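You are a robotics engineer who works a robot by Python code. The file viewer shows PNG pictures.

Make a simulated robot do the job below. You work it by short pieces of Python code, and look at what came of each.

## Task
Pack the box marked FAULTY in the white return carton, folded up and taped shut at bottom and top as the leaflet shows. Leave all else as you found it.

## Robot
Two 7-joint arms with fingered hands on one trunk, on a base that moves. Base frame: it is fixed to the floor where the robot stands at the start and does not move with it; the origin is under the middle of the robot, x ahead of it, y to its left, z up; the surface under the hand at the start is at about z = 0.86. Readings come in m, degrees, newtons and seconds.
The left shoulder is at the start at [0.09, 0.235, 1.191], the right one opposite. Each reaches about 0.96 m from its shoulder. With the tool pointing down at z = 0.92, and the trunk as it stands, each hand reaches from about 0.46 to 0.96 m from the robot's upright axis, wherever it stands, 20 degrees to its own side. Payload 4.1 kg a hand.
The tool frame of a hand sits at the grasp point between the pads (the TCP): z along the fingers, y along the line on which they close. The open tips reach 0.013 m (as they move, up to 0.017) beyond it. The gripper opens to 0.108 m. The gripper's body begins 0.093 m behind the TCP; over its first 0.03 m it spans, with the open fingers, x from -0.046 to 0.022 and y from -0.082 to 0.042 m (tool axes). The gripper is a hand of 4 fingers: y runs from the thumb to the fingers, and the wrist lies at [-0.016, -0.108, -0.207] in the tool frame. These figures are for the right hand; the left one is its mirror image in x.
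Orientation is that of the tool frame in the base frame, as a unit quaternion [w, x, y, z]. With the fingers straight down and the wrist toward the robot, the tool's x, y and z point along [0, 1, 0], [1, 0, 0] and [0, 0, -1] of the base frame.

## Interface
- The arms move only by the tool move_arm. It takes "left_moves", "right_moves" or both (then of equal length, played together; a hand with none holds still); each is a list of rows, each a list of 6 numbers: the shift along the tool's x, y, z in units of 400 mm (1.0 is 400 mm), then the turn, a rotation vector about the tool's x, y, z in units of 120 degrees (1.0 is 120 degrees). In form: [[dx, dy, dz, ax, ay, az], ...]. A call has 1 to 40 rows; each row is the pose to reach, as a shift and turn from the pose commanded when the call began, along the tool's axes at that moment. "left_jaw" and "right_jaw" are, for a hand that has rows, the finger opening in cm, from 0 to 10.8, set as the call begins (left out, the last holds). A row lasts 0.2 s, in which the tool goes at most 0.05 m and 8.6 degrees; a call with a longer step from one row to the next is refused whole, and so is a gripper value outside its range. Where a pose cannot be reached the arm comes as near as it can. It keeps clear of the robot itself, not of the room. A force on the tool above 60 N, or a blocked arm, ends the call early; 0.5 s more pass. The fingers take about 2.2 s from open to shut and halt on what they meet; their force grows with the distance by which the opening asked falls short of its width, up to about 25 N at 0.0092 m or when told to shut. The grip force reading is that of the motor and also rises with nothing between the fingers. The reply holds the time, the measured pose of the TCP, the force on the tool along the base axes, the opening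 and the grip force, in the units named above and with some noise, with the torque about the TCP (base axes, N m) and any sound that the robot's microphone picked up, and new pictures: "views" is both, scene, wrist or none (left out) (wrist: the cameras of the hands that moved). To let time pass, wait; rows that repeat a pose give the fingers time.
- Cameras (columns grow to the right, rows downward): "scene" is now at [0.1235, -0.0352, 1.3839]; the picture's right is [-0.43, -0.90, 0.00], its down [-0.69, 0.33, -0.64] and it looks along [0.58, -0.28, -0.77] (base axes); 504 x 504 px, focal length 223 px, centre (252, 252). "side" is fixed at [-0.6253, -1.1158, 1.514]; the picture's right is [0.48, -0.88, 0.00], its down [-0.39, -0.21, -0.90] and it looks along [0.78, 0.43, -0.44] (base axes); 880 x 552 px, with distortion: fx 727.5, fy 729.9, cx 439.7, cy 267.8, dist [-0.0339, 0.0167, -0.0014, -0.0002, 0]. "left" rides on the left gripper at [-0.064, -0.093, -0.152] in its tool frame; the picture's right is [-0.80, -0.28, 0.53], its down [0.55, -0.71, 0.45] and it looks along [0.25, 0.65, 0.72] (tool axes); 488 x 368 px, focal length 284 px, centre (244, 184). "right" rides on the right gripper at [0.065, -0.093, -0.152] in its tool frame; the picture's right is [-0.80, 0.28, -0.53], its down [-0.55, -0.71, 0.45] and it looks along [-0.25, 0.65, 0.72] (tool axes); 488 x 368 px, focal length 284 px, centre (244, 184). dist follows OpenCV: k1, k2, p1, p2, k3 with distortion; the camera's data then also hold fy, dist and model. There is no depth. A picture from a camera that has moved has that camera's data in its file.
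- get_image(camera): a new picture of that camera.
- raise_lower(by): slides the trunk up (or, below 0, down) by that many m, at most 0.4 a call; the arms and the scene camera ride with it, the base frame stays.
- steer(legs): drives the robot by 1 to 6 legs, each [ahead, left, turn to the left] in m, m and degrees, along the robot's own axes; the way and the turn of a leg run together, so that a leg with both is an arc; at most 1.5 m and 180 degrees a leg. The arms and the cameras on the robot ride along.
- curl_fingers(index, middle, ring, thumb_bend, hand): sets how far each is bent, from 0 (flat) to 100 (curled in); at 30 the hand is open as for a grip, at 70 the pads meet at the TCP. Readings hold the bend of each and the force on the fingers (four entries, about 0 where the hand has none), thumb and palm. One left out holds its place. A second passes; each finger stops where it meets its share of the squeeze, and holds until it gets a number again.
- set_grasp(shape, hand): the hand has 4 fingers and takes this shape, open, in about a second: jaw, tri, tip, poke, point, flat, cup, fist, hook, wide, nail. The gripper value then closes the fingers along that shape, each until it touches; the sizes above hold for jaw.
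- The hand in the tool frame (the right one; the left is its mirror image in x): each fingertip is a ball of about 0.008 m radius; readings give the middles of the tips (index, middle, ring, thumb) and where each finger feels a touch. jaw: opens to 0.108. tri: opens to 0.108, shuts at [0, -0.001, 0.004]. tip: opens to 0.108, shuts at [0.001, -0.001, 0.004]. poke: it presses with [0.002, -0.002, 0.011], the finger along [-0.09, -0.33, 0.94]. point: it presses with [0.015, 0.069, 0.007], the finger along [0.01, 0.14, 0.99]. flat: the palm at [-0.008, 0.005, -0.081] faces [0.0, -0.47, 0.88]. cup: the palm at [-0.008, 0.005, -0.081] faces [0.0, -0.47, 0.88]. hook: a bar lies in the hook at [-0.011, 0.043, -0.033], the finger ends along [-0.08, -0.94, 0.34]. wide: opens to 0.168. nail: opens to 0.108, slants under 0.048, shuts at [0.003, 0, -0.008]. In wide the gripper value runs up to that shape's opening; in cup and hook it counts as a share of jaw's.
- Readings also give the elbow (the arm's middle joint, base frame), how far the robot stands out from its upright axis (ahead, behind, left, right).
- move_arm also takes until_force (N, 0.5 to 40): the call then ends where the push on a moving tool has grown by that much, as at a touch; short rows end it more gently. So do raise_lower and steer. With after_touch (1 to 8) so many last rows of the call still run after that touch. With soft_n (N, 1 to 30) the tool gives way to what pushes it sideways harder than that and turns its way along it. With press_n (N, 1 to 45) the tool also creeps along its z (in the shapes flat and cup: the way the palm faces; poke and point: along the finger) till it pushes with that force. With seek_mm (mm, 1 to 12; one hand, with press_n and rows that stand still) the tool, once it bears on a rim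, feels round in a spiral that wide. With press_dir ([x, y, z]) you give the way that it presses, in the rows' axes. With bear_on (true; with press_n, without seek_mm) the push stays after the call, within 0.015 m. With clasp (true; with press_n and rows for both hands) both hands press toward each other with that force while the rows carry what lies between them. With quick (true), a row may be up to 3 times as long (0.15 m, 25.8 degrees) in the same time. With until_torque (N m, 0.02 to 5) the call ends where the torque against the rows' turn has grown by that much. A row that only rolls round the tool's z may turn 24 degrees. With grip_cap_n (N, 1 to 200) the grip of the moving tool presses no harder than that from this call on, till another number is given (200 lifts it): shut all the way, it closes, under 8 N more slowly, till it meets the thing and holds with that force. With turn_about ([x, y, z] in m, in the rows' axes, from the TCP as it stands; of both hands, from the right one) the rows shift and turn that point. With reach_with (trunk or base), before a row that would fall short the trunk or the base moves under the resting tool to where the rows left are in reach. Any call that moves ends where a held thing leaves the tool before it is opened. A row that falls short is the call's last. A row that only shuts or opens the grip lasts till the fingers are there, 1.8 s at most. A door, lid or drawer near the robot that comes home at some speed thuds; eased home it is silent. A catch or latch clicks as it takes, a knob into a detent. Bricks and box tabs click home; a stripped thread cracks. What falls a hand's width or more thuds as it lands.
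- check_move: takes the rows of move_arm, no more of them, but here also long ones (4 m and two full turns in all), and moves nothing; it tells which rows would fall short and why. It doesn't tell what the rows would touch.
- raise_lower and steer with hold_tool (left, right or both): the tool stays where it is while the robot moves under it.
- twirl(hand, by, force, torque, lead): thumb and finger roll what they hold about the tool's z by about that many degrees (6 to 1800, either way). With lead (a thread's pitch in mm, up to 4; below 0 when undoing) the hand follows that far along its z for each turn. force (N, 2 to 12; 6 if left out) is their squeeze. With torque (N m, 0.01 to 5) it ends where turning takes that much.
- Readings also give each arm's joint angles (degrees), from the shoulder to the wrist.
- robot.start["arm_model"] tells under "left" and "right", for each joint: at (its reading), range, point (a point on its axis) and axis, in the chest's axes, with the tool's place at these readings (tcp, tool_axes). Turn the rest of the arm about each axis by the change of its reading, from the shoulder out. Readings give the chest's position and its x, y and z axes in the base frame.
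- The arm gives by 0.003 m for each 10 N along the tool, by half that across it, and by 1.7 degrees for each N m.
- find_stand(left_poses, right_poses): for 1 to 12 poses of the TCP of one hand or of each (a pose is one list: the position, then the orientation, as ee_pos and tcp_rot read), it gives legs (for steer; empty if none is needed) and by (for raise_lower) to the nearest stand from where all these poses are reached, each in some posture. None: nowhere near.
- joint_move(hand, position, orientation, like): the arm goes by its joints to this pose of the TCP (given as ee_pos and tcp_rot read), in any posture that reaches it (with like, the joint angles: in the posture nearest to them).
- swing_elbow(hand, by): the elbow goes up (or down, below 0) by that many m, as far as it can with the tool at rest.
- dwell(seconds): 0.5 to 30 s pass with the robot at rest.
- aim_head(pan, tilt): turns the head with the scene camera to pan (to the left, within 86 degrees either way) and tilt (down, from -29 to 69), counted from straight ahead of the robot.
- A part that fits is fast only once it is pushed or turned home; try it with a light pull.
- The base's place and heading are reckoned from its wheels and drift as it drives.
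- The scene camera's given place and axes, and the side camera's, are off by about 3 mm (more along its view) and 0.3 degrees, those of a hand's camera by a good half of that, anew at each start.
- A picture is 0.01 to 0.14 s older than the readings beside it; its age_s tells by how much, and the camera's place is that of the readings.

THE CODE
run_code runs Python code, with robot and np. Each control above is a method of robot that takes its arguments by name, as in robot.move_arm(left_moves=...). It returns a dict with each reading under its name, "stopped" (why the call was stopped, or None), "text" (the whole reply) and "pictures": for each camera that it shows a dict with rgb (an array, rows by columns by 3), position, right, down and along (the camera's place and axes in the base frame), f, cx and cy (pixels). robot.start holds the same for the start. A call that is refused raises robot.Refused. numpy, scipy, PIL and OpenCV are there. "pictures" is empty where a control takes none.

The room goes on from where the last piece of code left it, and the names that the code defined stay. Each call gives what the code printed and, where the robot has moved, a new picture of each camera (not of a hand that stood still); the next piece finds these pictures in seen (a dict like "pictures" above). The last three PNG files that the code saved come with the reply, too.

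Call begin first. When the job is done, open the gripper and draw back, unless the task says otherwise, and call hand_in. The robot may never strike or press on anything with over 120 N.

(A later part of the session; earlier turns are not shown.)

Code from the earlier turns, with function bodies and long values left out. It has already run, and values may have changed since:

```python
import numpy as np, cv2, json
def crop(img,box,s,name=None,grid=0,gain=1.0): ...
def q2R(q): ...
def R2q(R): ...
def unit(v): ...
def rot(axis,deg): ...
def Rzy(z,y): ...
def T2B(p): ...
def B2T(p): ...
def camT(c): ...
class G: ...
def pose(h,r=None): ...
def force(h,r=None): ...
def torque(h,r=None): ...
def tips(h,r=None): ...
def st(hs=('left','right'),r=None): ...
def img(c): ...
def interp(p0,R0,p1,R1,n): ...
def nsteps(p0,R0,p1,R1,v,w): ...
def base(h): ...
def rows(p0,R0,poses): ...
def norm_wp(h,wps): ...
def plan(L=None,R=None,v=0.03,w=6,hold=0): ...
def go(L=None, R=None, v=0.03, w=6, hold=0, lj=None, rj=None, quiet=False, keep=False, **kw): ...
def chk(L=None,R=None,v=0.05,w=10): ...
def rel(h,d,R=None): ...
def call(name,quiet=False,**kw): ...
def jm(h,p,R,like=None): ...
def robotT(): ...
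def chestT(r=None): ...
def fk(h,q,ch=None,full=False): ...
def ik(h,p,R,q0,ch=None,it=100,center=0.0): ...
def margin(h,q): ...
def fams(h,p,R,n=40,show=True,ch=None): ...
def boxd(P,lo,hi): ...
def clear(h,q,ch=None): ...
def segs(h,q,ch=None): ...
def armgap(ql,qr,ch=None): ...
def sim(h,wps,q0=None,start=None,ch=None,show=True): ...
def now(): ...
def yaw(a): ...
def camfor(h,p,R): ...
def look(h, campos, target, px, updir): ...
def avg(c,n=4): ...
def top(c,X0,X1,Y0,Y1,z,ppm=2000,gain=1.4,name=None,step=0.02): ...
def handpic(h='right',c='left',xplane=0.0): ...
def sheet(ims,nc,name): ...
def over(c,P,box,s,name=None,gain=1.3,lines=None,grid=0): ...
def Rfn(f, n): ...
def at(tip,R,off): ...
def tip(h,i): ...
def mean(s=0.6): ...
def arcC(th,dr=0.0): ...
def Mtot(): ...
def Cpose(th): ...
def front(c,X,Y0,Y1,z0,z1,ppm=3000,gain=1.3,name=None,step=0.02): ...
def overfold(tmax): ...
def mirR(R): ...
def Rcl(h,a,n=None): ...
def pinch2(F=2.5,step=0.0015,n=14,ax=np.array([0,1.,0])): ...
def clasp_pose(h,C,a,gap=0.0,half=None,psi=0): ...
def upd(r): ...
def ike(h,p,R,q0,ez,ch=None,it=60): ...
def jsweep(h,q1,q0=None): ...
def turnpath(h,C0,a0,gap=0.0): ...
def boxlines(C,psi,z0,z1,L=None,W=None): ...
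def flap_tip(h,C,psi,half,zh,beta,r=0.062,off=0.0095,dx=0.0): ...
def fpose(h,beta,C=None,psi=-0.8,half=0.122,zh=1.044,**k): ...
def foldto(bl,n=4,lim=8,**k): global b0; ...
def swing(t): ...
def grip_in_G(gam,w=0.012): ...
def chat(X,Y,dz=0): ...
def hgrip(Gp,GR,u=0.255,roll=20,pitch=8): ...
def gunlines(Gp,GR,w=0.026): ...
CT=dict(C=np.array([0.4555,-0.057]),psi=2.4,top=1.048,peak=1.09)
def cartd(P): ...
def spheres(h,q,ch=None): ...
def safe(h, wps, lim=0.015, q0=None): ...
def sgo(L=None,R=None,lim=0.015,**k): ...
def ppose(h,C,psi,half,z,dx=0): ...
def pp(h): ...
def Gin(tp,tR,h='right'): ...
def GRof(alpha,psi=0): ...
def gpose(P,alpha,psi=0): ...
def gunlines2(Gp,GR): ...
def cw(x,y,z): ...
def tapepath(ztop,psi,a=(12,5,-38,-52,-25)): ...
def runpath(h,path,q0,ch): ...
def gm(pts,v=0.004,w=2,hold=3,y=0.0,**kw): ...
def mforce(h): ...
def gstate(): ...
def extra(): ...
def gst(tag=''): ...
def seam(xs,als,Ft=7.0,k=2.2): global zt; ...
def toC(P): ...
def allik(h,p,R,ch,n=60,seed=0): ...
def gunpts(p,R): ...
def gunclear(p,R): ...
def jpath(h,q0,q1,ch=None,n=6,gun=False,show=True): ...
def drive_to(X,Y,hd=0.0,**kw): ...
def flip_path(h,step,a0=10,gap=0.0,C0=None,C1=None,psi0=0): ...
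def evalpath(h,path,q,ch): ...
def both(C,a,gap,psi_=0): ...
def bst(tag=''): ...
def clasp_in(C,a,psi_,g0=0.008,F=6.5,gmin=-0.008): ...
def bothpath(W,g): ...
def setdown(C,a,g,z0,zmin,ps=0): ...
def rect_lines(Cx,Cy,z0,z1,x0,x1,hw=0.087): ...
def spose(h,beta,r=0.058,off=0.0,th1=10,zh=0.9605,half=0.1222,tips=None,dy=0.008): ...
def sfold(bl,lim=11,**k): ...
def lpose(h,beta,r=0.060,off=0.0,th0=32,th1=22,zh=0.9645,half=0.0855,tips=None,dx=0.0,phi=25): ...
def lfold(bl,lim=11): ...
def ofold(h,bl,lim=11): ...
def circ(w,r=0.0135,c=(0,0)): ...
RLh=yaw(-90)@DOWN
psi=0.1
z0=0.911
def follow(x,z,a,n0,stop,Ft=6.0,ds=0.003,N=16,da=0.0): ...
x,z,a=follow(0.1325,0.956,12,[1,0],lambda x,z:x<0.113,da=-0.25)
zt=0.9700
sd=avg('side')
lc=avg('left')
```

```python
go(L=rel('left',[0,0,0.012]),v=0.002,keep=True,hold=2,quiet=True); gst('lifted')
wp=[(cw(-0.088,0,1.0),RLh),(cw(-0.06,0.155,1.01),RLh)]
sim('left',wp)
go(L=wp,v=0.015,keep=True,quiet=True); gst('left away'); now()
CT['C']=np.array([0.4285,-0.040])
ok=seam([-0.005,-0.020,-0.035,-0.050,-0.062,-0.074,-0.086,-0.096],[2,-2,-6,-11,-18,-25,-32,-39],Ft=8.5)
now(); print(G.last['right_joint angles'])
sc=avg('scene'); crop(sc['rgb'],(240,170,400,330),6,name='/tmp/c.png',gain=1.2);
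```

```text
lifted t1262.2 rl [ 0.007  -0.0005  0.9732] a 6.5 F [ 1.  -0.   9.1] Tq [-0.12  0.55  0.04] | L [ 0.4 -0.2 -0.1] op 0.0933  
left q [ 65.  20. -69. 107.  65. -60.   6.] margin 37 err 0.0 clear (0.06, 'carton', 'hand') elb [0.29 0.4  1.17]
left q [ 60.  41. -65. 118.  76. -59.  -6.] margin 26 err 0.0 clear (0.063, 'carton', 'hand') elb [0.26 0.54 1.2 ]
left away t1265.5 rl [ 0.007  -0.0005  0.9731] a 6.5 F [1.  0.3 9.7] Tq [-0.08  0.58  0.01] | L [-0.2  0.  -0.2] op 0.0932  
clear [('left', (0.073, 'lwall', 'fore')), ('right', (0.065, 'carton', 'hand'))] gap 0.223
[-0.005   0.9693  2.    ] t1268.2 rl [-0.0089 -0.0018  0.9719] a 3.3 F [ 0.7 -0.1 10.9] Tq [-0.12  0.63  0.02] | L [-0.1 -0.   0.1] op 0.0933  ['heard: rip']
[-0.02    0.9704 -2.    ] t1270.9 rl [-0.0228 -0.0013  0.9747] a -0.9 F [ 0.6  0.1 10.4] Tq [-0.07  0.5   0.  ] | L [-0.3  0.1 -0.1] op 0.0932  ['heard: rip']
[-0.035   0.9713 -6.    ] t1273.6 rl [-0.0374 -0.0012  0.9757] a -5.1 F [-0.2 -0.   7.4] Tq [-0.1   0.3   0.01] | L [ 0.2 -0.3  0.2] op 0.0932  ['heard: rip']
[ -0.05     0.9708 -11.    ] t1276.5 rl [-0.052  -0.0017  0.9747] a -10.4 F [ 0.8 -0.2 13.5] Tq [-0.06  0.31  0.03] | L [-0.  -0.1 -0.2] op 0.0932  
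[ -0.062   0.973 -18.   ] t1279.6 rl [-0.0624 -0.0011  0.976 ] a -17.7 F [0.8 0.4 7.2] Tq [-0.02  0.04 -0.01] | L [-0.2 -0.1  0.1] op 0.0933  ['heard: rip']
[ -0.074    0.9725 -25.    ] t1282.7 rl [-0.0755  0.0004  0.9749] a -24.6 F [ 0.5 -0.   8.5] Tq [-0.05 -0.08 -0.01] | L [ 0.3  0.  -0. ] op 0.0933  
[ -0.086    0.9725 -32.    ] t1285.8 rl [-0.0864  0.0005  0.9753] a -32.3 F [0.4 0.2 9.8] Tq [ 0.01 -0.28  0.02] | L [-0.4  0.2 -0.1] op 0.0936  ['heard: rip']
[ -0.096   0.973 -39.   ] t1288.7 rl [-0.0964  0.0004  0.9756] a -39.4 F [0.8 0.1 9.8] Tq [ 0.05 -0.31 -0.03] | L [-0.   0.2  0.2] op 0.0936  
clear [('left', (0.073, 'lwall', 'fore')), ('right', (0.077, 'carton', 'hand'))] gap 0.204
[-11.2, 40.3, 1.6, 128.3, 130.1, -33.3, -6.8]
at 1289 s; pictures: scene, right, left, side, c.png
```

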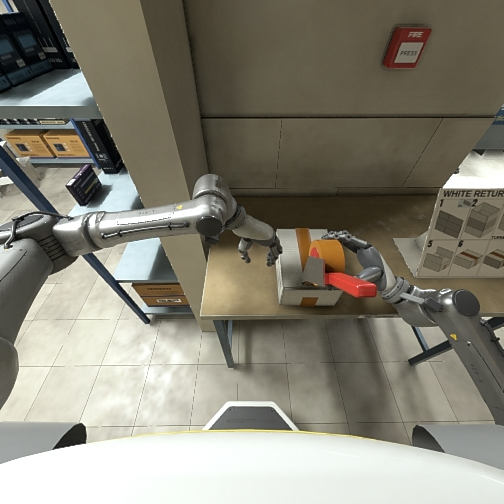

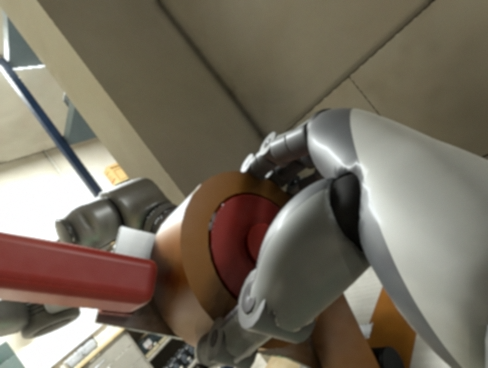

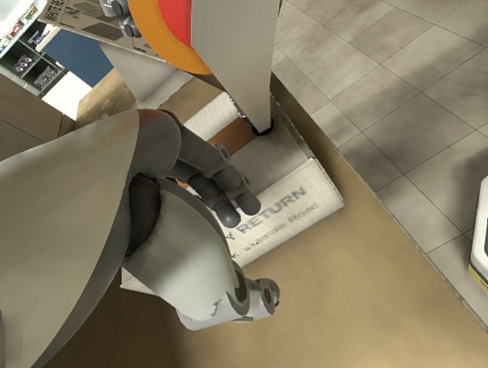

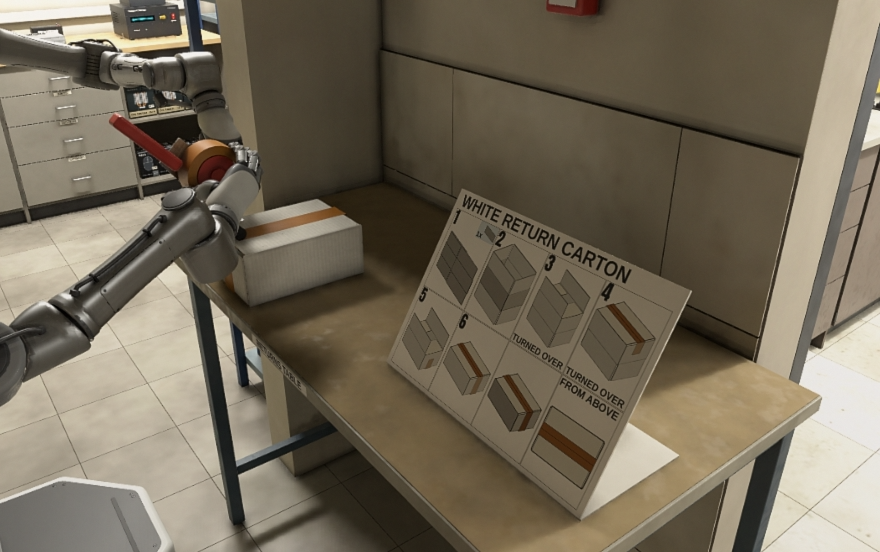

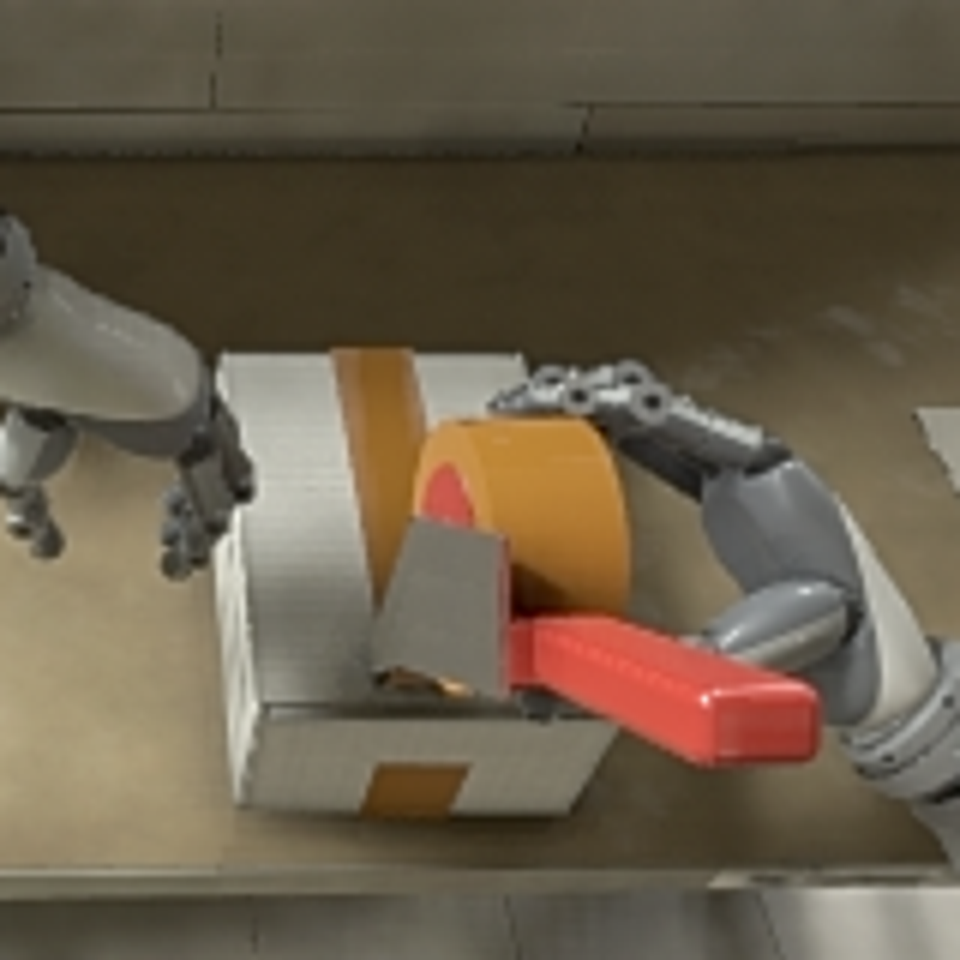

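```python
sim('right',[gpose(cw(-0.117,0,0.973),-54,psi),gpose(cw(-0.135,0,0.912),-55,psi),gpose(cw(-0.135,0,0.912),-37,psi)])
wp=[(cw(-0.025,0.09,1.005),RLh),(cw(0.012,0.03,1.0),RLh),(cw(0.012,0,0.992),RLh)]
go(L=wp,v=0.012,keep=True,quiet=True,until_force=4); gst(); now()
ok=not G.last['stopped']
if ok:
    go(L=(cw(0.012,0,0.976),RLh),v=0.003,keep=True,quiet=True,hold=3); gst()
    for i in range(7):
        go(L=rel('left',[0,0,-0.0015]),keep=True,hold=3,quiet=True); gst('%.4f'%G.cmd['left'][0][2])
        if mforce('left')[2]>12: break
    ok=seam([-0.104,-0.111,-0.116],[-45,-50,-54.5],Ft=7.0)
if ok:
    x,z,a=follow(-0.116,zt,-54.5,[0,1],lambda x,z:z<0.950,Ft=6.0,N=16)
lc=avg('left'); crop(lc['rgb'],(288,40,488,240),5,name='/tmp/l.png',gain=1.4);
```

```text
right q [-17.  26.  11. 126. 133. -53. -23.] margin 17 err 0.0 clear (0.074, 'carton', 'hand') elb [-0.16 -0.27  0.98]
right q [-19.  19.  12. 119. 132. -64. -31.] margin 21 err 0.0 clear (0.055, 'carton', 'hand') elb [-0.18 -0.23  0.96]
right q [-17.  25.   8. 125. 120. -50.  -5.] margin 19 err 0.0 clear (0.043, 'carton', 'hand') elb [-0.17 -0.27  0.97]
 t1296.2 rl [-0.0962  0.0001  0.9757] a -39.5 F [ 0.4  0.1 10.2] Tq [ 0.06 -0.39 -0.01] | L [ 0.  -0.8 -0.5] op 0.0931  
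clear [('left', (0.056, 'carton', 'hand')), ('right', (0.079, 'carton', 'hand'))] gap 0.112
 t1298.5 rl [-0.0962  0.      0.9757] a -39.5 F [ 0.6 -0.1  9.8] Tq [ 0.01 -0.42  0.  ] | L [-0.7  0.3  1.5] op 0.0931  
0.9745 t1299.8 rl [-0.0965 -0.0002  0.9756] a -39.4 F [ 0.5  0.3 10. ] Tq [ 0.05 -0.39 -0.03] | L [-0.3  0.4  4.6] op 0.0931  
0.9730 t1301.1 rl [-0.0966 -0.0001  0.9756] a -39.4 F [0.4 0.4 9.8] Tq [ 0.05 -0.4  -0.02] | L [-0.   0.5  7.9] op 0.0931  
0.9715 t1302.4 rl [-0.0966 -0.0001  0.9756] a -39.4 F [0.6 0.3 9.2] Tq [ 0.04 -0.43  0.02] | L [ 0.2  0.8 10.4] op 0.0931  
0.9700 t1303.7 rl [-0.0962  0.0006  0.9762] a -39.4 F [0.8 0.2 9. ] Tq [ 0.1  -0.42 -0.01] | L [-0.4  1.6 14.5] op 0.0931  
[ -0.104    0.9737 -45.    ] t1306.4 rl [-0.1037  0.0015  0.9763] a -45.4 F [ 0.6 -0.4  5.4] Tq [ 0.05 -0.32 -0.05] | L [-0.5  0.4 14.5] op 0.0931  ['heard: rip']
[ -0.111    0.9729 -50.    ] t1308.9 rl [-0.1117  0.0001  0.9758] a -50.6 F [0.5 0.1 7. ] Tq [ 0.07 -0.5  -0.03] | L [ 0.3 -0.6 14. ] op 0.0931  
[ -0.116    0.9729 -54.5   ] t1311.2 rl [-0.1162  0.001   0.9773] a -55.3 F [ 0.1 -0.4  8.2] Tq [ 0.1  -0.55  0.  ] | L [ 0.2 -0.3 13.5] op 0.0931  
[ -0.119    0.9749 -54.5   ] t1312.7 rl [-0.1214  0.0003  0.9764] a -54.3 F [-0.8 -0.2  2.1] Tq [ 0.   -0.05 -0.01] | L [-0.9 -1.5 13.7] op 0.0931  
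[ -0.1213   0.9722 -54.5   ] t1314.2 rl [-0.1237 -0.0002  0.9733] a -54.0 F [-2.8 -0.2  2.4] Tq [-0.08  0.12 -0.05] | L [-0.1 -1.9 12.8] op 0.0931  
[ -0.1226   0.9691 -54.5   ] t1315.7 rl [-0.1266  0.001   0.9719] a -54.3 F [-3.9 -0.5  7.3] Tq [-0.06 -0.04 -0.01] | L [ 0.2 -2.1 13.1] op 0.0931  
[ -0.1259   0.9688 -54.5   ] t1317.2 rl [-0.1278  0.0003  0.9699] a -54.3 F [-2.  -0.   4.2] Tq [-0.08 -0.07  0.01] | L [-0.9 -1.4 14. ] op 0.0931  
[ -0.1282   0.9666 -54.5   ] t1318.7 rl [-0.1312 -0.0007  0.9676] a -53.9 F [-3.4  0.5  2.5] Tq [-0.01  0.2  -0.02] | L [-0.4 -0.3 13.4] op 0.0932  
[ -0.1294   0.9637 -54.5   ] t1320.2 rl [-0.1328 -0.0008  0.9647] a -53.7 F [-2.7 -0.1  0.7] Tq [-0.08  0.27 -0.05] | L [-1.2  0.5 13.8] op 0.1022  ['heard: rip']
[ -0.1287   0.9601 -54.5   ] t1321.7 rl [-0.1325  0.0001  0.9597] a -53.5 F [-3.7 -0.3  0.1] Tq [-0.03  0.39 -0.04] | L [-0.9  0.9 13.8] op 0.1019  
[ -0.1276   0.957  -54.5   ] t1323.2 rl [-0.1319 -0.0005  0.9561] a -53.3 F [-5.3  0.1 -0.3] Tq [-0.06  0.61 -0.02] | L [-0.2  0.6 14.2] op 0.1023  
[ -0.1271   0.954  -54.5   ] t1324.7 rl [-0.133   0.0002  0.9537] a -53.0 F [-6.2 -0.1  0. ] Tq [-0.07  0.67 -0.06] | L [-0.3  0.7 13.8] op 0.1019  
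[ -0.1273   0.951  -54.5   ] t1326.2 rl [-0.1331 -0.0008  0.9506] a -53.2 F [-5.7 -0.1  0.5] Tq [-0.1   0.59 -0.06] | L [-0.1  0.3 13.9] op 0.1021  
[ -0.1273   0.948  -54.5   ] t1327.7 rl [-0.1322 -0.0017  0.9467] a -53.0 F [-5.9  0.   0.2] Tq [-0.03  0.65 -0.01] | L [ 0.5  0.7 13.6] op 0.1021  ['heard: rip']
at 1328 s; pictures: scene, right, left, side, l.png
```

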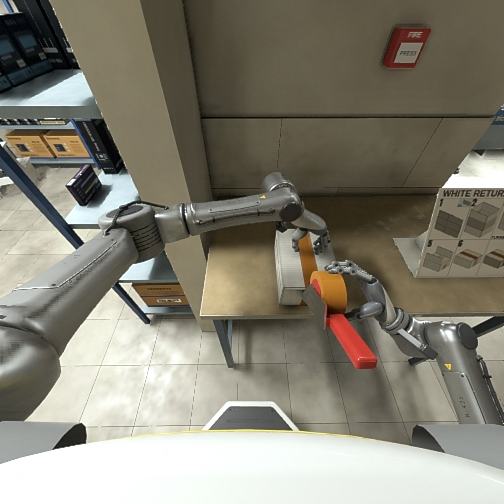

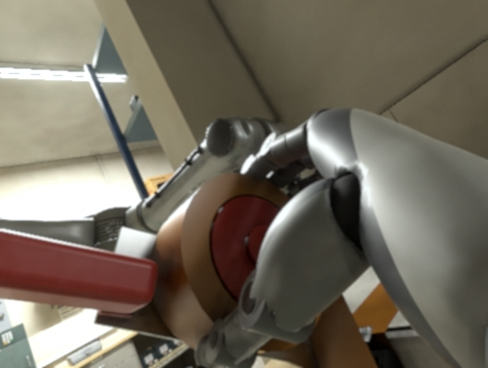

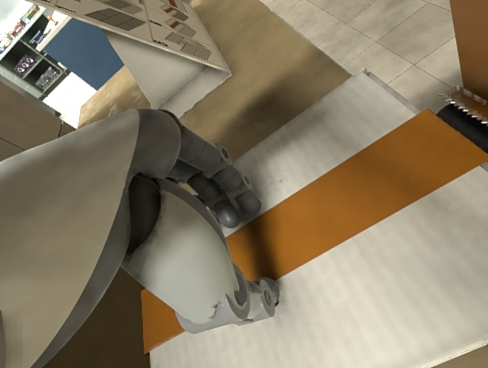

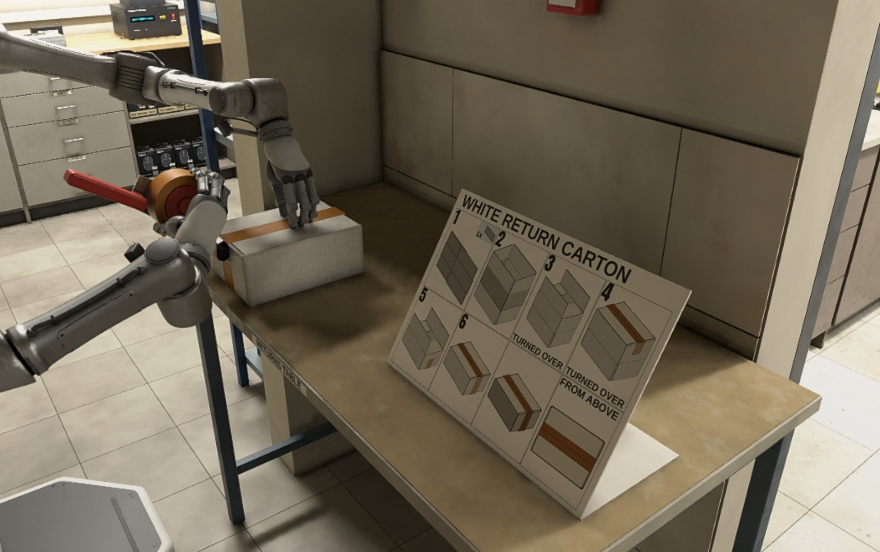

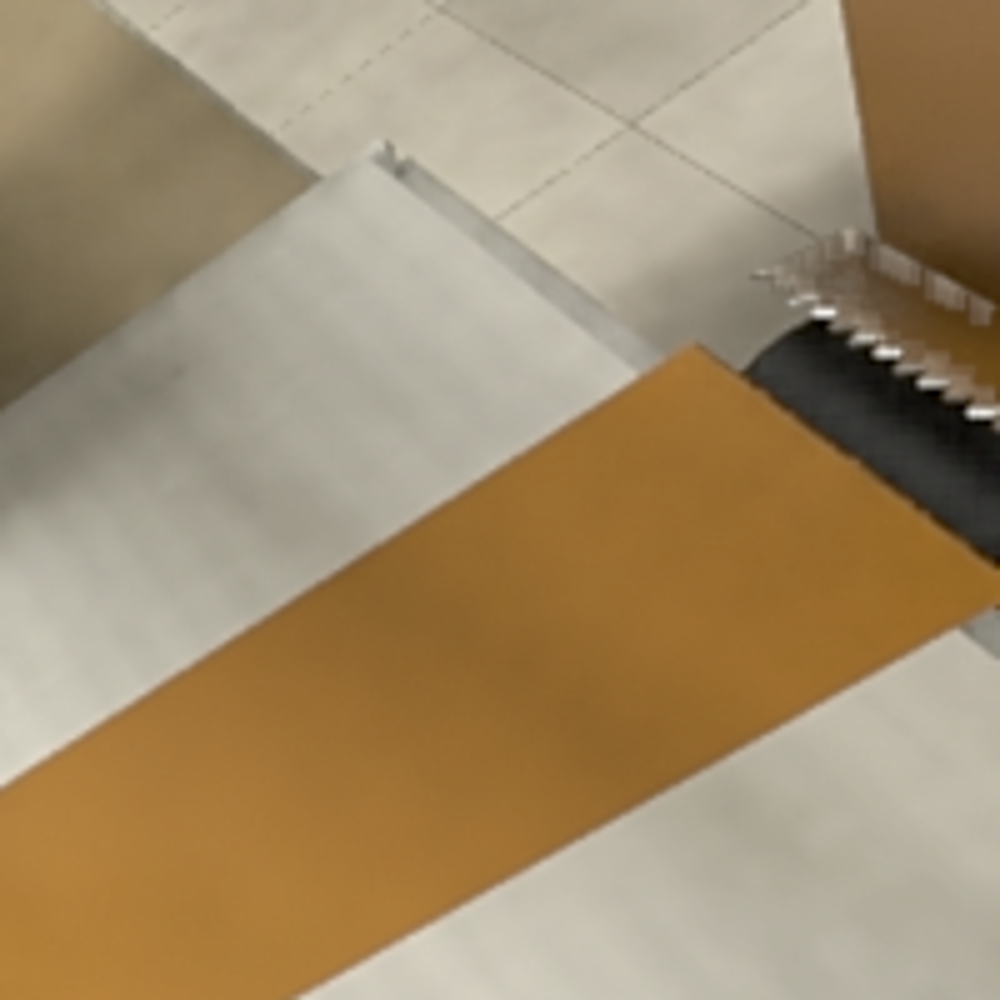

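```python
st(['right'])
xn=x
for z in (0.940,0.932,0.925,0.920,0.916):
    gm([(xn,z,-54.5)],v=0.002,w=1.5,hold=3)
    F=gstate()[2]
    if np.linalg.norm(F)>12 or G.last['stopped'] or any('snap' in e for e in extra()): break
    xn+=np.clip((6.0+F[0])/0.9,-2,1.5)*1e-3
zend=z
print(G.last['right_joint angles']); now()
sd=avg('side'); crop(sd['rgb'],(170,190,310,330),6,name='/tmp/s.png',gain=1.5);
```

```text
t 1327.7 stopped: None
  right p [ 0.2359 -0.0511  1.0647] z [0. 1. 0.] y [ 0.79 -0.    0.62] F [-6.3  0.3 -4. ] Tq [-0.03  0.65 -0.01] open 0.1021 grip 25.3 ff [18.5, 14.6, 3.6, 0.1, 44.9, 0.1]
     q [-19.4, 27.0, 8.5, 124.6, 136.1, -52.7, -28.4] elbow [-0.182 -0.28   0.982]
  | left_touch: [[-0.0128, 0.0308, 0.0122], -, -, [-0.001, -0.0353, 0.0127]]
  | right_touch: [[0.0074, 0.0454, 0.0034], [-0.0074, 0.0494, 0.0046], [-0.0264, 0.0468, 0.0004], [-0.0061, -0.0559, -0.015]]
  | right joints allow a turn about the tool's z of: [80.0, -170.0]
  | heard: rip
[ -0.1273   0.94   -54.5   ] t1329.8 rl [-0.1317 -0.0006  0.9403] a -53.1 F [-6.1 -0.1  0.2] Tq [-0.05  0.62 -0.04] | L [ 0.1 -0.1 13.6] op 0.1022  
[ -0.1274   0.932  -54.5   ] t1331.9 rl [-0.1309 -0.0004  0.9316] a -53.3 F [-4.9 -0.3  0.4] Tq [-0.05  0.49 -0.05] | L [ 0.   0.3 13.7] op 0.1022  
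[ -0.1262   0.925  -54.5   ] t1333.8 rl [-0.1317 -0.0004  0.9244] a -53.1 F [-5.4 -0.3 -0.1] Tq [-0.1   0.59 -0.05] | L [-0.1  0.4 13.9] op 0.1022  ['heard: rip']
[ -0.1255   0.92   -54.5   ] t1335.5 rl [-0.1305 -0.0004  0.9198] a -53.1 F [-6.1 -0.2  0.8] Tq [-0.08  0.69 -0.05] | L [ 0.4  0.2 13.3] op 0.1022  
[ -0.1256   0.916  -54.5   ] t1337.2 rl [-0.1315  0.0007  0.9159] a -53.1 F [-6.3 -0.2  0.3] Tq [-0.02  0.68  0.  ] | L [ 0.3 -0.1 13.5] op 0.1023  
[-19.1, 24.7, 7.8, 119.7, 135.8, -56.7, -32.0]
clear [('left', (0.04, 'carton', 'hand')), ('right', (0.056, 'carton', 'hand'))] gap 0.171
at 1337 s; pictures: scene, right, side, s.png
```

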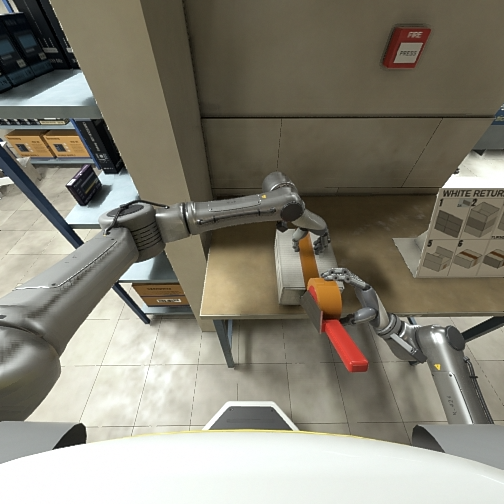

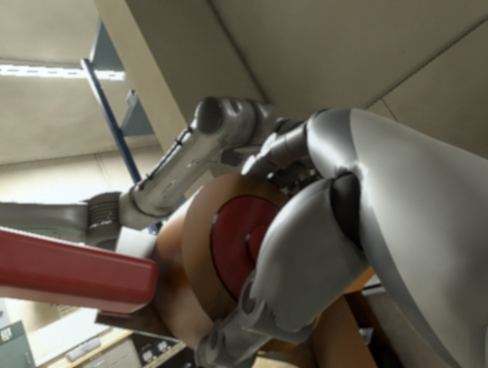

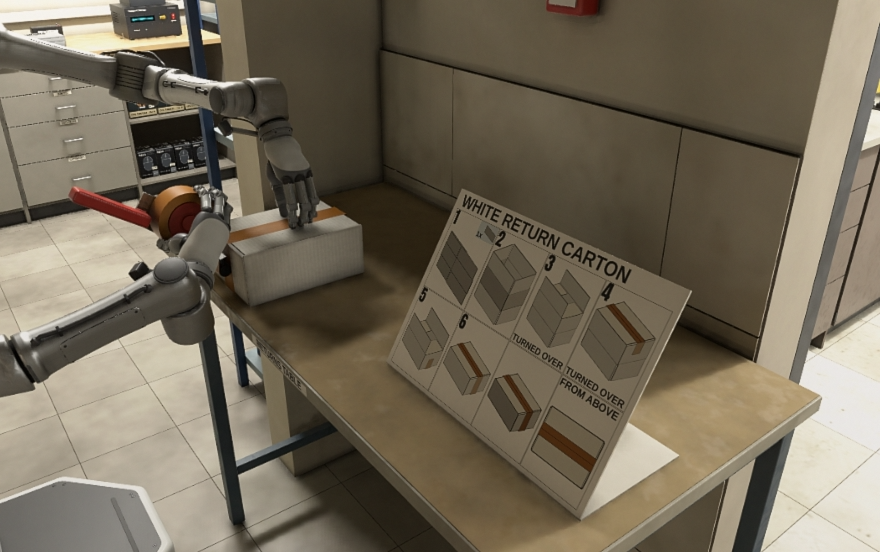

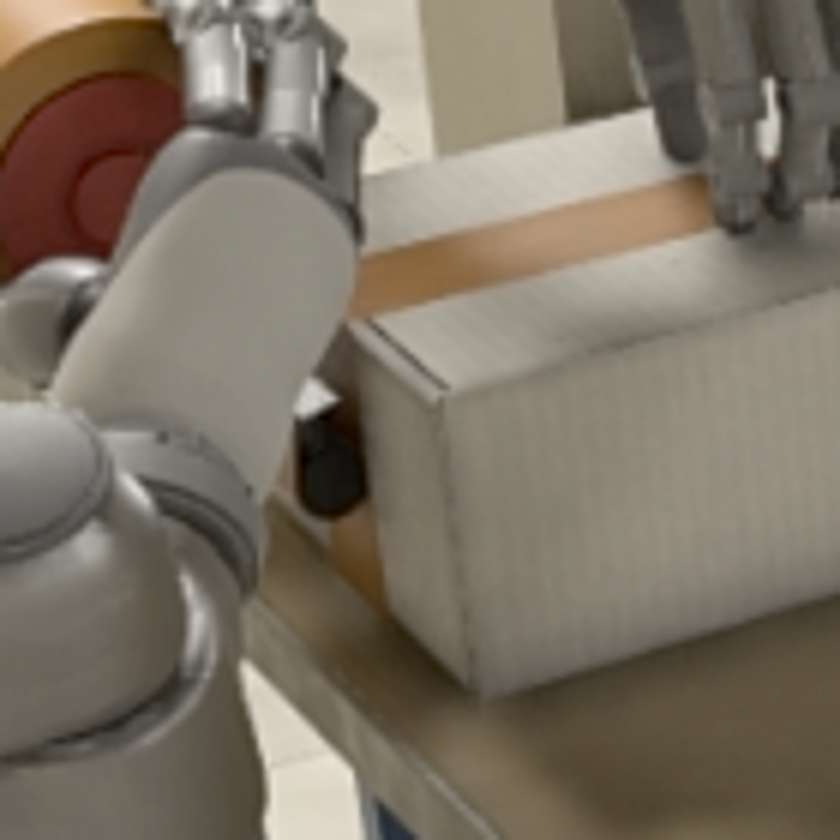

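```python
cut=False
for a in (-50,-46,-42,-39,-37,-35,-33):
    gm([(xn,0.9165,a)],v=0.003,w=1.5,hold=3)
    F=gstate()[2]
    if any('snap' in e for e in extra()): cut=True; break
    if np.linalg.norm(F)>13 or G.last['stopped']: break
    xn+=np.clip((6.0+F[0])/0.9,-1.5,1.0)*1e-3
if cut:
    gm([(-0.140,0.9165,a)],v=0.003)
    gm([(-0.160,0.9165,a)],v=0.004)
    gm([(-0.175,0.935,-36)],v=0.006)
now()
sd=avg('side'); crop(sd['rgb'],(170,190,310,330),6,name='/tmp/s.png',gain=1.5);
```

```text
[ -0.1259   0.9165 -50.    ] t1339.1 rl [-0.1327 -0.0011  0.9152] a -48.8 F [-4.7 -0.  -0.4] Tq [-0.03  0.59  0.  ] | L [-0.2  1.1 14. ] op 0.1023  ['heard: snap, rip, snap, rip, snap, rip, snap, rip']
[ -0.14     0.9165 -50.    ] t1341.9 rl [-0.1389  0.0006  0.9175] a -50.0 F [-0.1 -0.1 -0.2] Tq [-0.04 -0.03  0.02] | L [ 0.2  0.2 14. ] op 0.0929  
[ -0.16     0.9165 -50.    ] t1344.0 rl [-0.1607 -0.0003  0.9175] a -50.0 F [-0.2  0.1  0. ] Tq [-0.06 -0.07 -0.02] | L [-0.2 -0.3 14.1] op 0.0929  
[ -0.175   0.935 -36.   ] t1346.5 rl [-0.1745 -0.0019  0.9361] a -36.1 F [ 0.   0.1 -0.3] Tq [-0.02 -0.04 -0.01] | L [ 0.2 -0.1 14.5] op 0.0929  
clear [('left', (0.039, 'carton', 'hand')), ('right', (0.078, 'carton', 'hand'))] gap 0.175
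at 1347 s; pictures: scene, right, side, s.png
```

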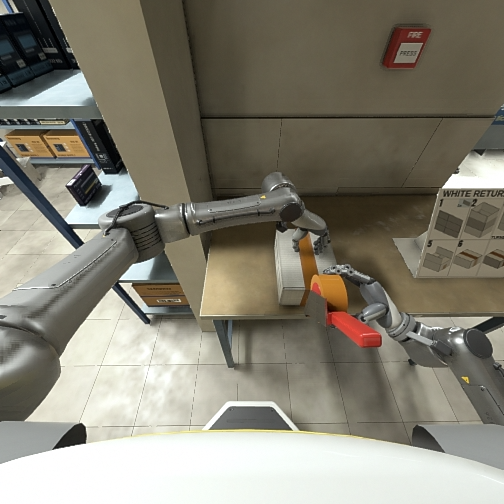

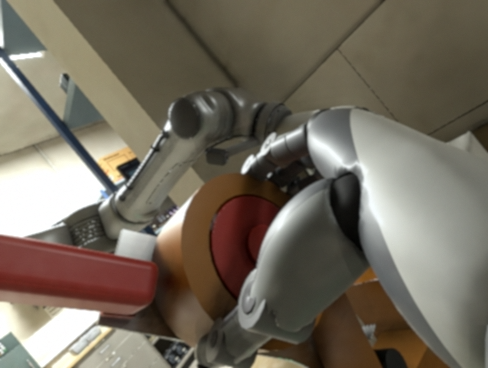

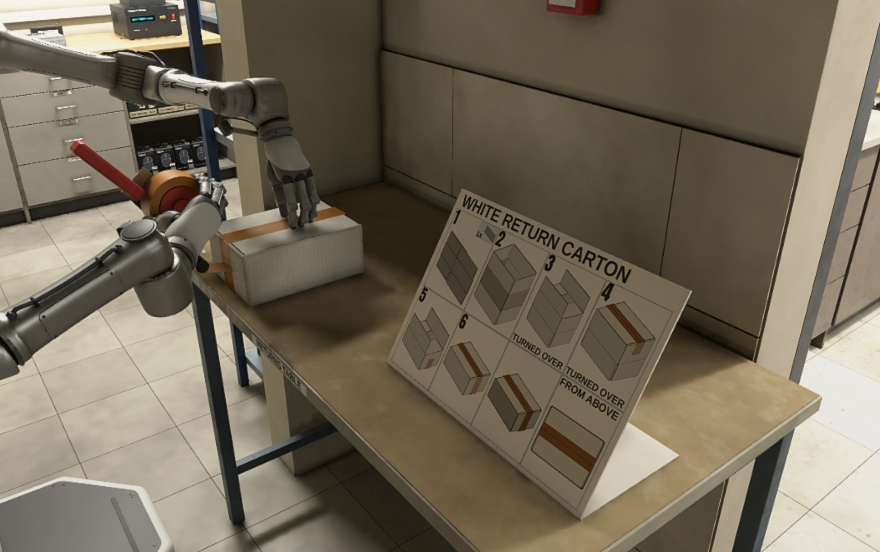

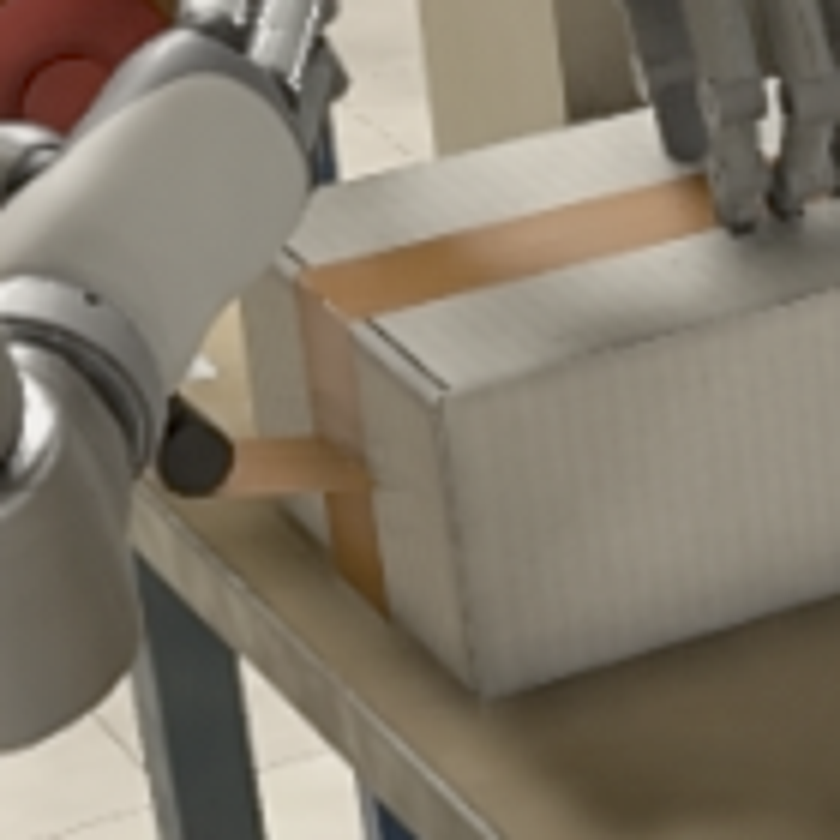

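```python
sim('right',[gpose(cw(-0.150,0,0.903),-30,psi),gpose(cw(-0.136,0,0.903),-30,psi)])
gm([(-0.160,0.912,-33),(-0.150,0.903,-30)],v=0.005,w=1.5,until_force=3)
sd=avg('side'); crop(sd['rgb'],(170,190,310,330),6,name='/tmp/s0.png',gain=1.5);
xx=-0.150; cut=any('snap' in e for e in extra())
while xx<-0.130 and not cut and not G.last['stopped']:
    xx+=0.0015
    gm([(xx,0.903,-30)],v=0.002,hold=3)
    cut=any('snap' in e for e in extra())
    if np.linalg.norm(gstate()[2])>4.5: break
print(cut,xx); now()
sd=avg('side'); crop(sd['rgb'],(170,190,310,330),6,name='/tmp/s.png',gain=1.5);
```

```text
right q [-17.  36.   0. 125. 125. -38.  -4.] margin 16 err 0.0 clear (0.037, 'carton', 'hand') elb [-0.17 -0.33  1.01]
right q [-15.  35.   0. 124. 123. -38.  -2.] margin 20 err 0.0 clear (0.032, 'carton', 'hand') elb [-0.15 -0.33  1.  ]
[ -0.15    0.903 -30.   ] t1349.8 rl [-0.1503 -0.0008  0.9024] a -29.9 F [ 0.1  0.1 -0.4] Tq [-0.03 -0.03 -0.02] | L [ 0.5 -0.4 14.7] op 0.0927  
[ -0.1485   0.903  -30.    ] t1351.1 rl [-0.1484 -0.0009  0.9042] a -29.9 F [-0.1 -0.3 -0.3] Tq [-0.03 -0.05 -0.03] | L [ 0.1 -0.4 14.5] op 0.093  
[ -0.147   0.903 -30.   ] t1352.4 rl [-0.1466 -0.0005  0.9042] a -29.9 F [ 0.1  0.1 -0.2] Tq [-0.03 -0.03 -0.03] | L [ 0.1 -0.1 13.8] op 0.093  
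[ -0.1455   0.903  -30.    ] t1353.7 rl [-0.1461 -0.0004  0.9039] a -29.9 F [-0.4 -0.  -0.4] Tq [-0.06 -0.05  0.  ] | L [ 0.1 -0.3 14.3] op 0.093  
[ -0.144   0.903 -30.   ] t1355.0 rl [-0.1446 -0.001   0.9033] a -29.9 F [-0.2 -0.1  0.2] Tq [-0.03 -0.03 -0.01] | L [-0.1 -0.2 14.3] op 0.093  
[ -0.1425   0.903  -30.    ] t1356.3 rl [-0.1419 -0.0013  0.9036] a -29.9 F [ 0.   0.2 -0.4] Tq [-0.06 -0.05 -0.02] | L [-0.1  0.4 14.2] op 0.093  
[ -0.141   0.903 -30.   ] t1357.6 rl [-0.1416 -0.0004  0.9029] a -29.8 F [-1.1 -0.2  0.1] Tq [-0.07  0.01 -0.01] | L [ 0.4 -0.1 14.7] op 0.093  
[ -0.1395   0.903  -30.    ] t1358.9 rl [-0.1411 -0.0002  0.9027] a -29.5 F [-4.5 -0.4  3.8] Tq [-0.09  0.23 -0.07] | L [ 1.5 -0.4 13.5] op 0.1027  
False -0.13949999999999999
clear [('left', (0.04, 'carton', 'hand')), ('right', (0.037, 'carton', 'hand'))] gap 0.138
at 1359 s; pictures: scene, right, side, s0.png, s.png
```

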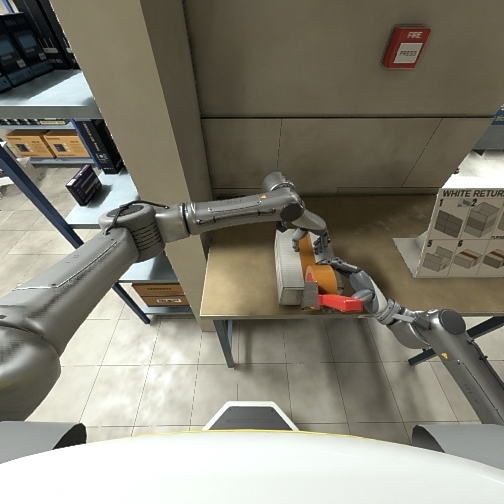

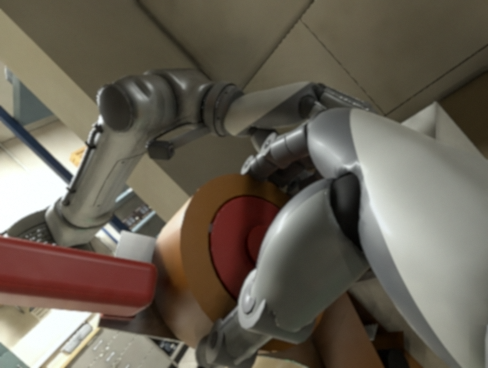

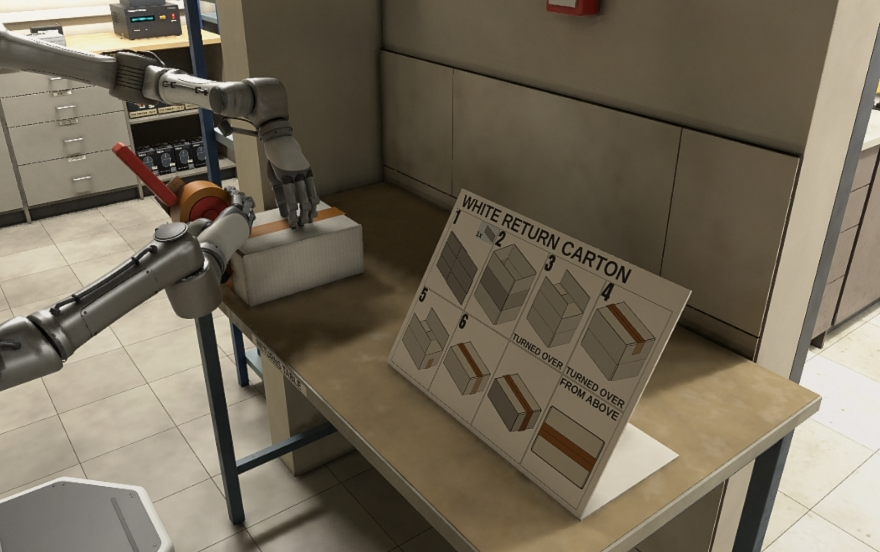

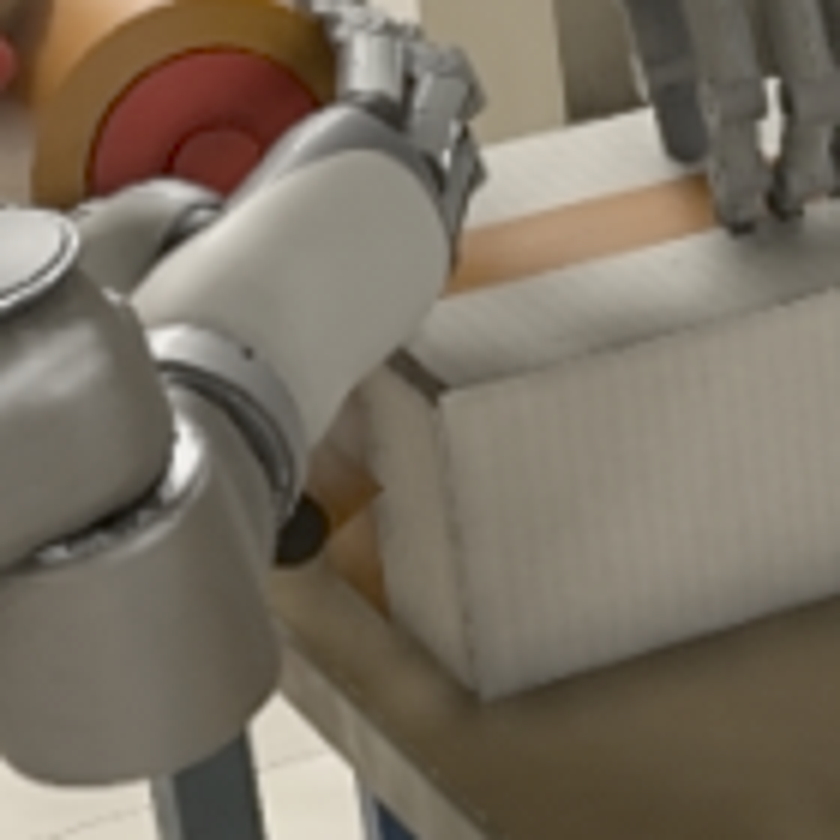

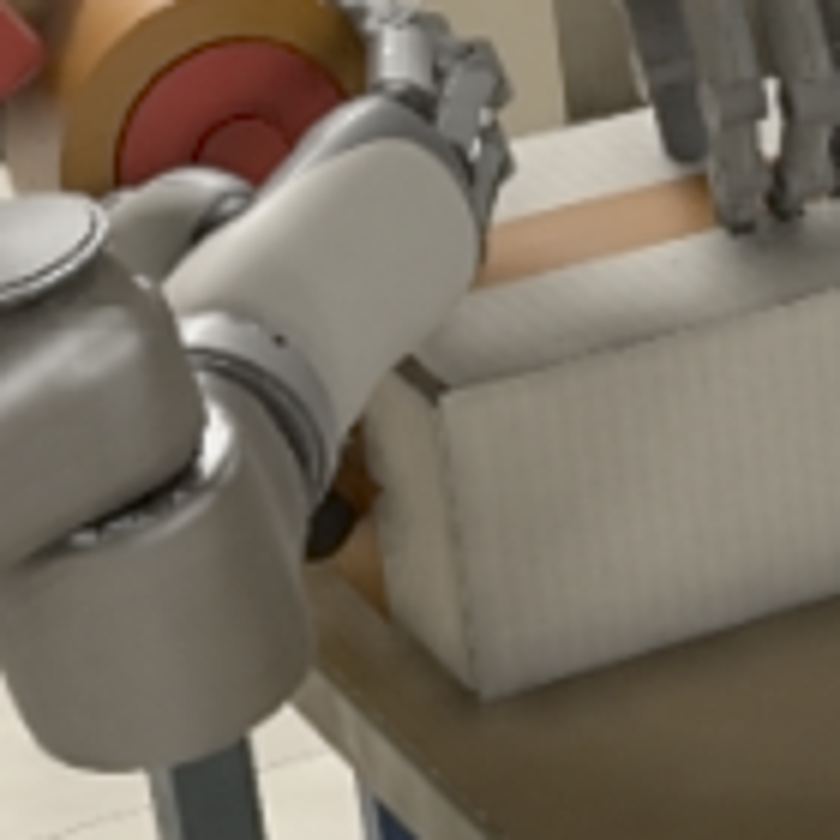

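```python
gm([(-0.146,0.904,-30),(-0.146,0.920,-31)],v=0.003)
xx=-0.146; cut=False
while xx<-0.127 and not cut and not G.last['stopped']:
    xx+=0.002 if xx<-0.141 else 0.0012
    gm([(xx,0.920,-31)],v=0.002,hold=3)
    cut=len(extra())>0
    if np.linalg.norm(gstate()[2])>5: break
print(cut,xx); now()
sd=avg('side'); crop(sd['rgb'],(170,190,310,330),6,name='/tmp/s.png',gain=1.5);
```

```text
[ -0.146   0.92  -31.   ] t1361.8 rl [-0.1472 -0.0008  0.92  ] a -30.6 F [-0.1 -0.2 -0.3] Tq [-0.02 -0.01  0.02] | L [ 0.1 -0.2 13.9] op 0.1028  
[ -0.144   0.92  -31.   ] t1363.1 rl [-0.1467 -0.0004  0.9203] a -30.6 F [-0.  -0.1 -0.1] Tq [-0.03 -0.06  0.  ] | L [ 0.3 -0.  14.2] op 0.1028  
[ -0.142   0.92  -31.   ] t1364.4 rl [-0.1435 -0.0018  0.9201] a -30.6 F [-0.  -0.3 -0.2] Tq [-0.04 -0.01 -0.01] | L [-0.  -0.  13.8] op 0.1028  
[ -0.14   0.92 -31.  ] t1365.7 rl [-0.1406 -0.0011  0.9193] a -30.6 F [ 0.2 -0.1 -0. ] Tq [-0.01 -0.07  0.  ] | L [ 0.  -0.1 14.2] op 0.1028  
[ -0.1388   0.92   -31.    ] t1367.0 rl [-0.1405 -0.0014  0.9211] a -30.4 F [ 0.1  0.4 -0.3] Tq [-0.04 -0.07  0.02] | L [ 0.1  0.1 14. ] op 0.1028  
[ -0.1376   0.92   -31.    ] t1368.3 rl [-0.141   0.0002  0.9196] a -30.4 F [ 0.1 -0.  -0.2] Tq [-0.03 -0.07  0.01] | L [ 0.2  0.1 14.7] op 0.1028  
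[ -0.1364   0.92   -31.    ] t1369.6 rl [-0.1383 -0.0008  0.9206] a -30.4 F [ 0.2  0.2 -0.1] Tq [-0.07 -0.06  0.  ] | L [ 0.1  0.1 13.8] op 0.1028  
[ -0.1352   0.92   -31.    ] t1370.9 rl [-0.1363 -0.0003  0.9188] a -30.6 F [-2.3 -0.4  0.4] Tq [-0.06  0.16 -0.03] | L [ 0.7 -0.4 13.8] op 0.1028  ['heard: snap']
True -0.13519999999999996
clear [('left', (0.04, 'carton', 'hand')), ('right', (0.047, 'carton', 'hand'))] gap 0.133
at 1371 s; pictures: scene, right, side, s.png
```

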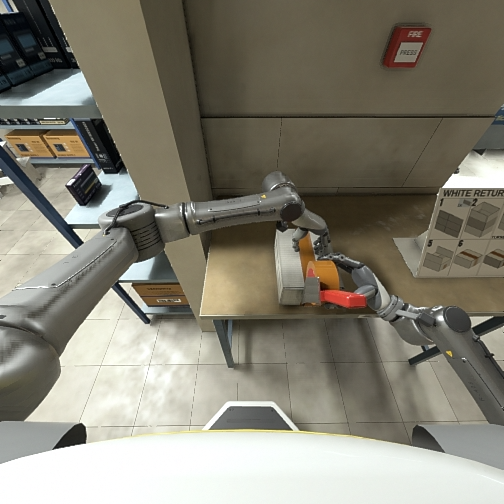

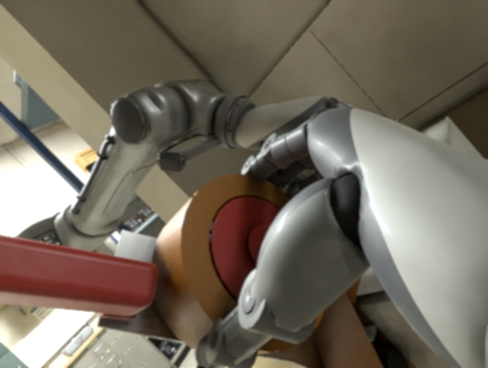

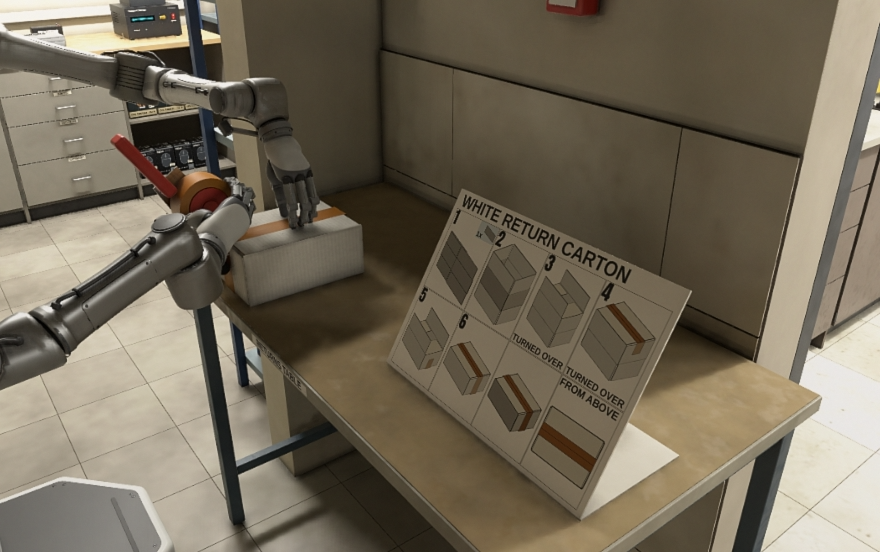

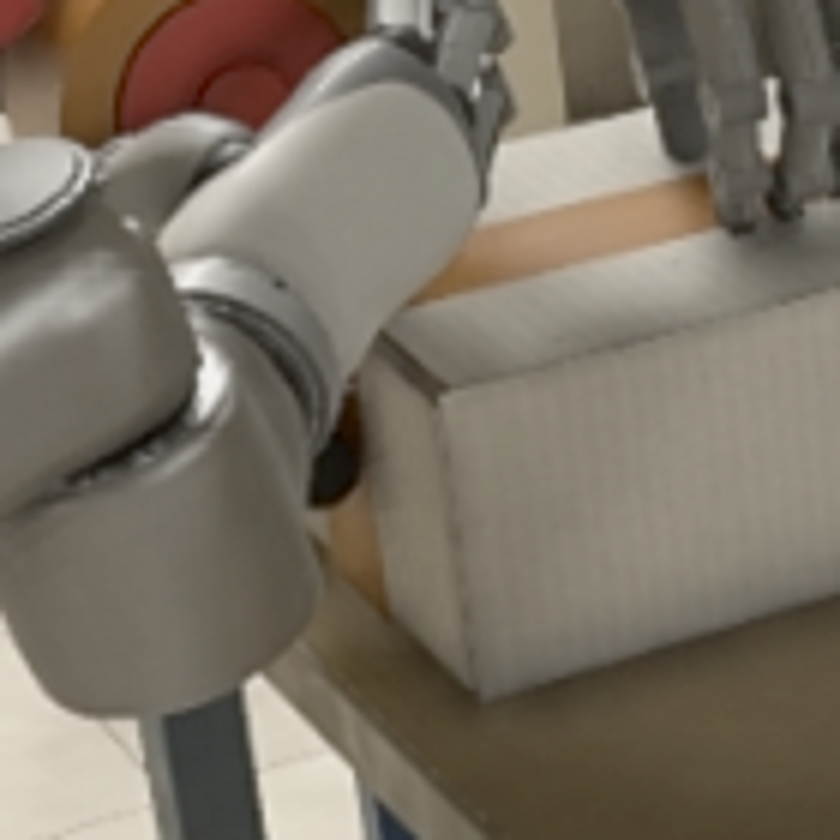

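```python
gm([(-0.145,0.920,-31)],v=0.003)
gm([(-0.175,0.935,-36)],v=0.005)
sd=avg('side'); crop(sd['rgb'],(170,190,310,330),6,name='/tmp/s.png',gain=1.5);
```

```text
[ -0.145   0.92  -31.   ] t1372.8 rl [-0.146  -0.0011  0.9204] a -31.1 F [-0.1  0.2 -0.2] Tq [-0.05 -0.02 -0.04] | L [-0.1  0.4 14.4] op 0.0932  
[ -0.175   0.935 -36.   ] t1375.7 rl [-0.1748  0.0013  0.9355] a -35.7 F [-0.2  0.1 -0.2] Tq [-0.05 -0.04  0.  ] | L [ 0.2 -0.2 14. ] op 0.0932
at 1376 s; pictures: scene, right, side, s.png
```

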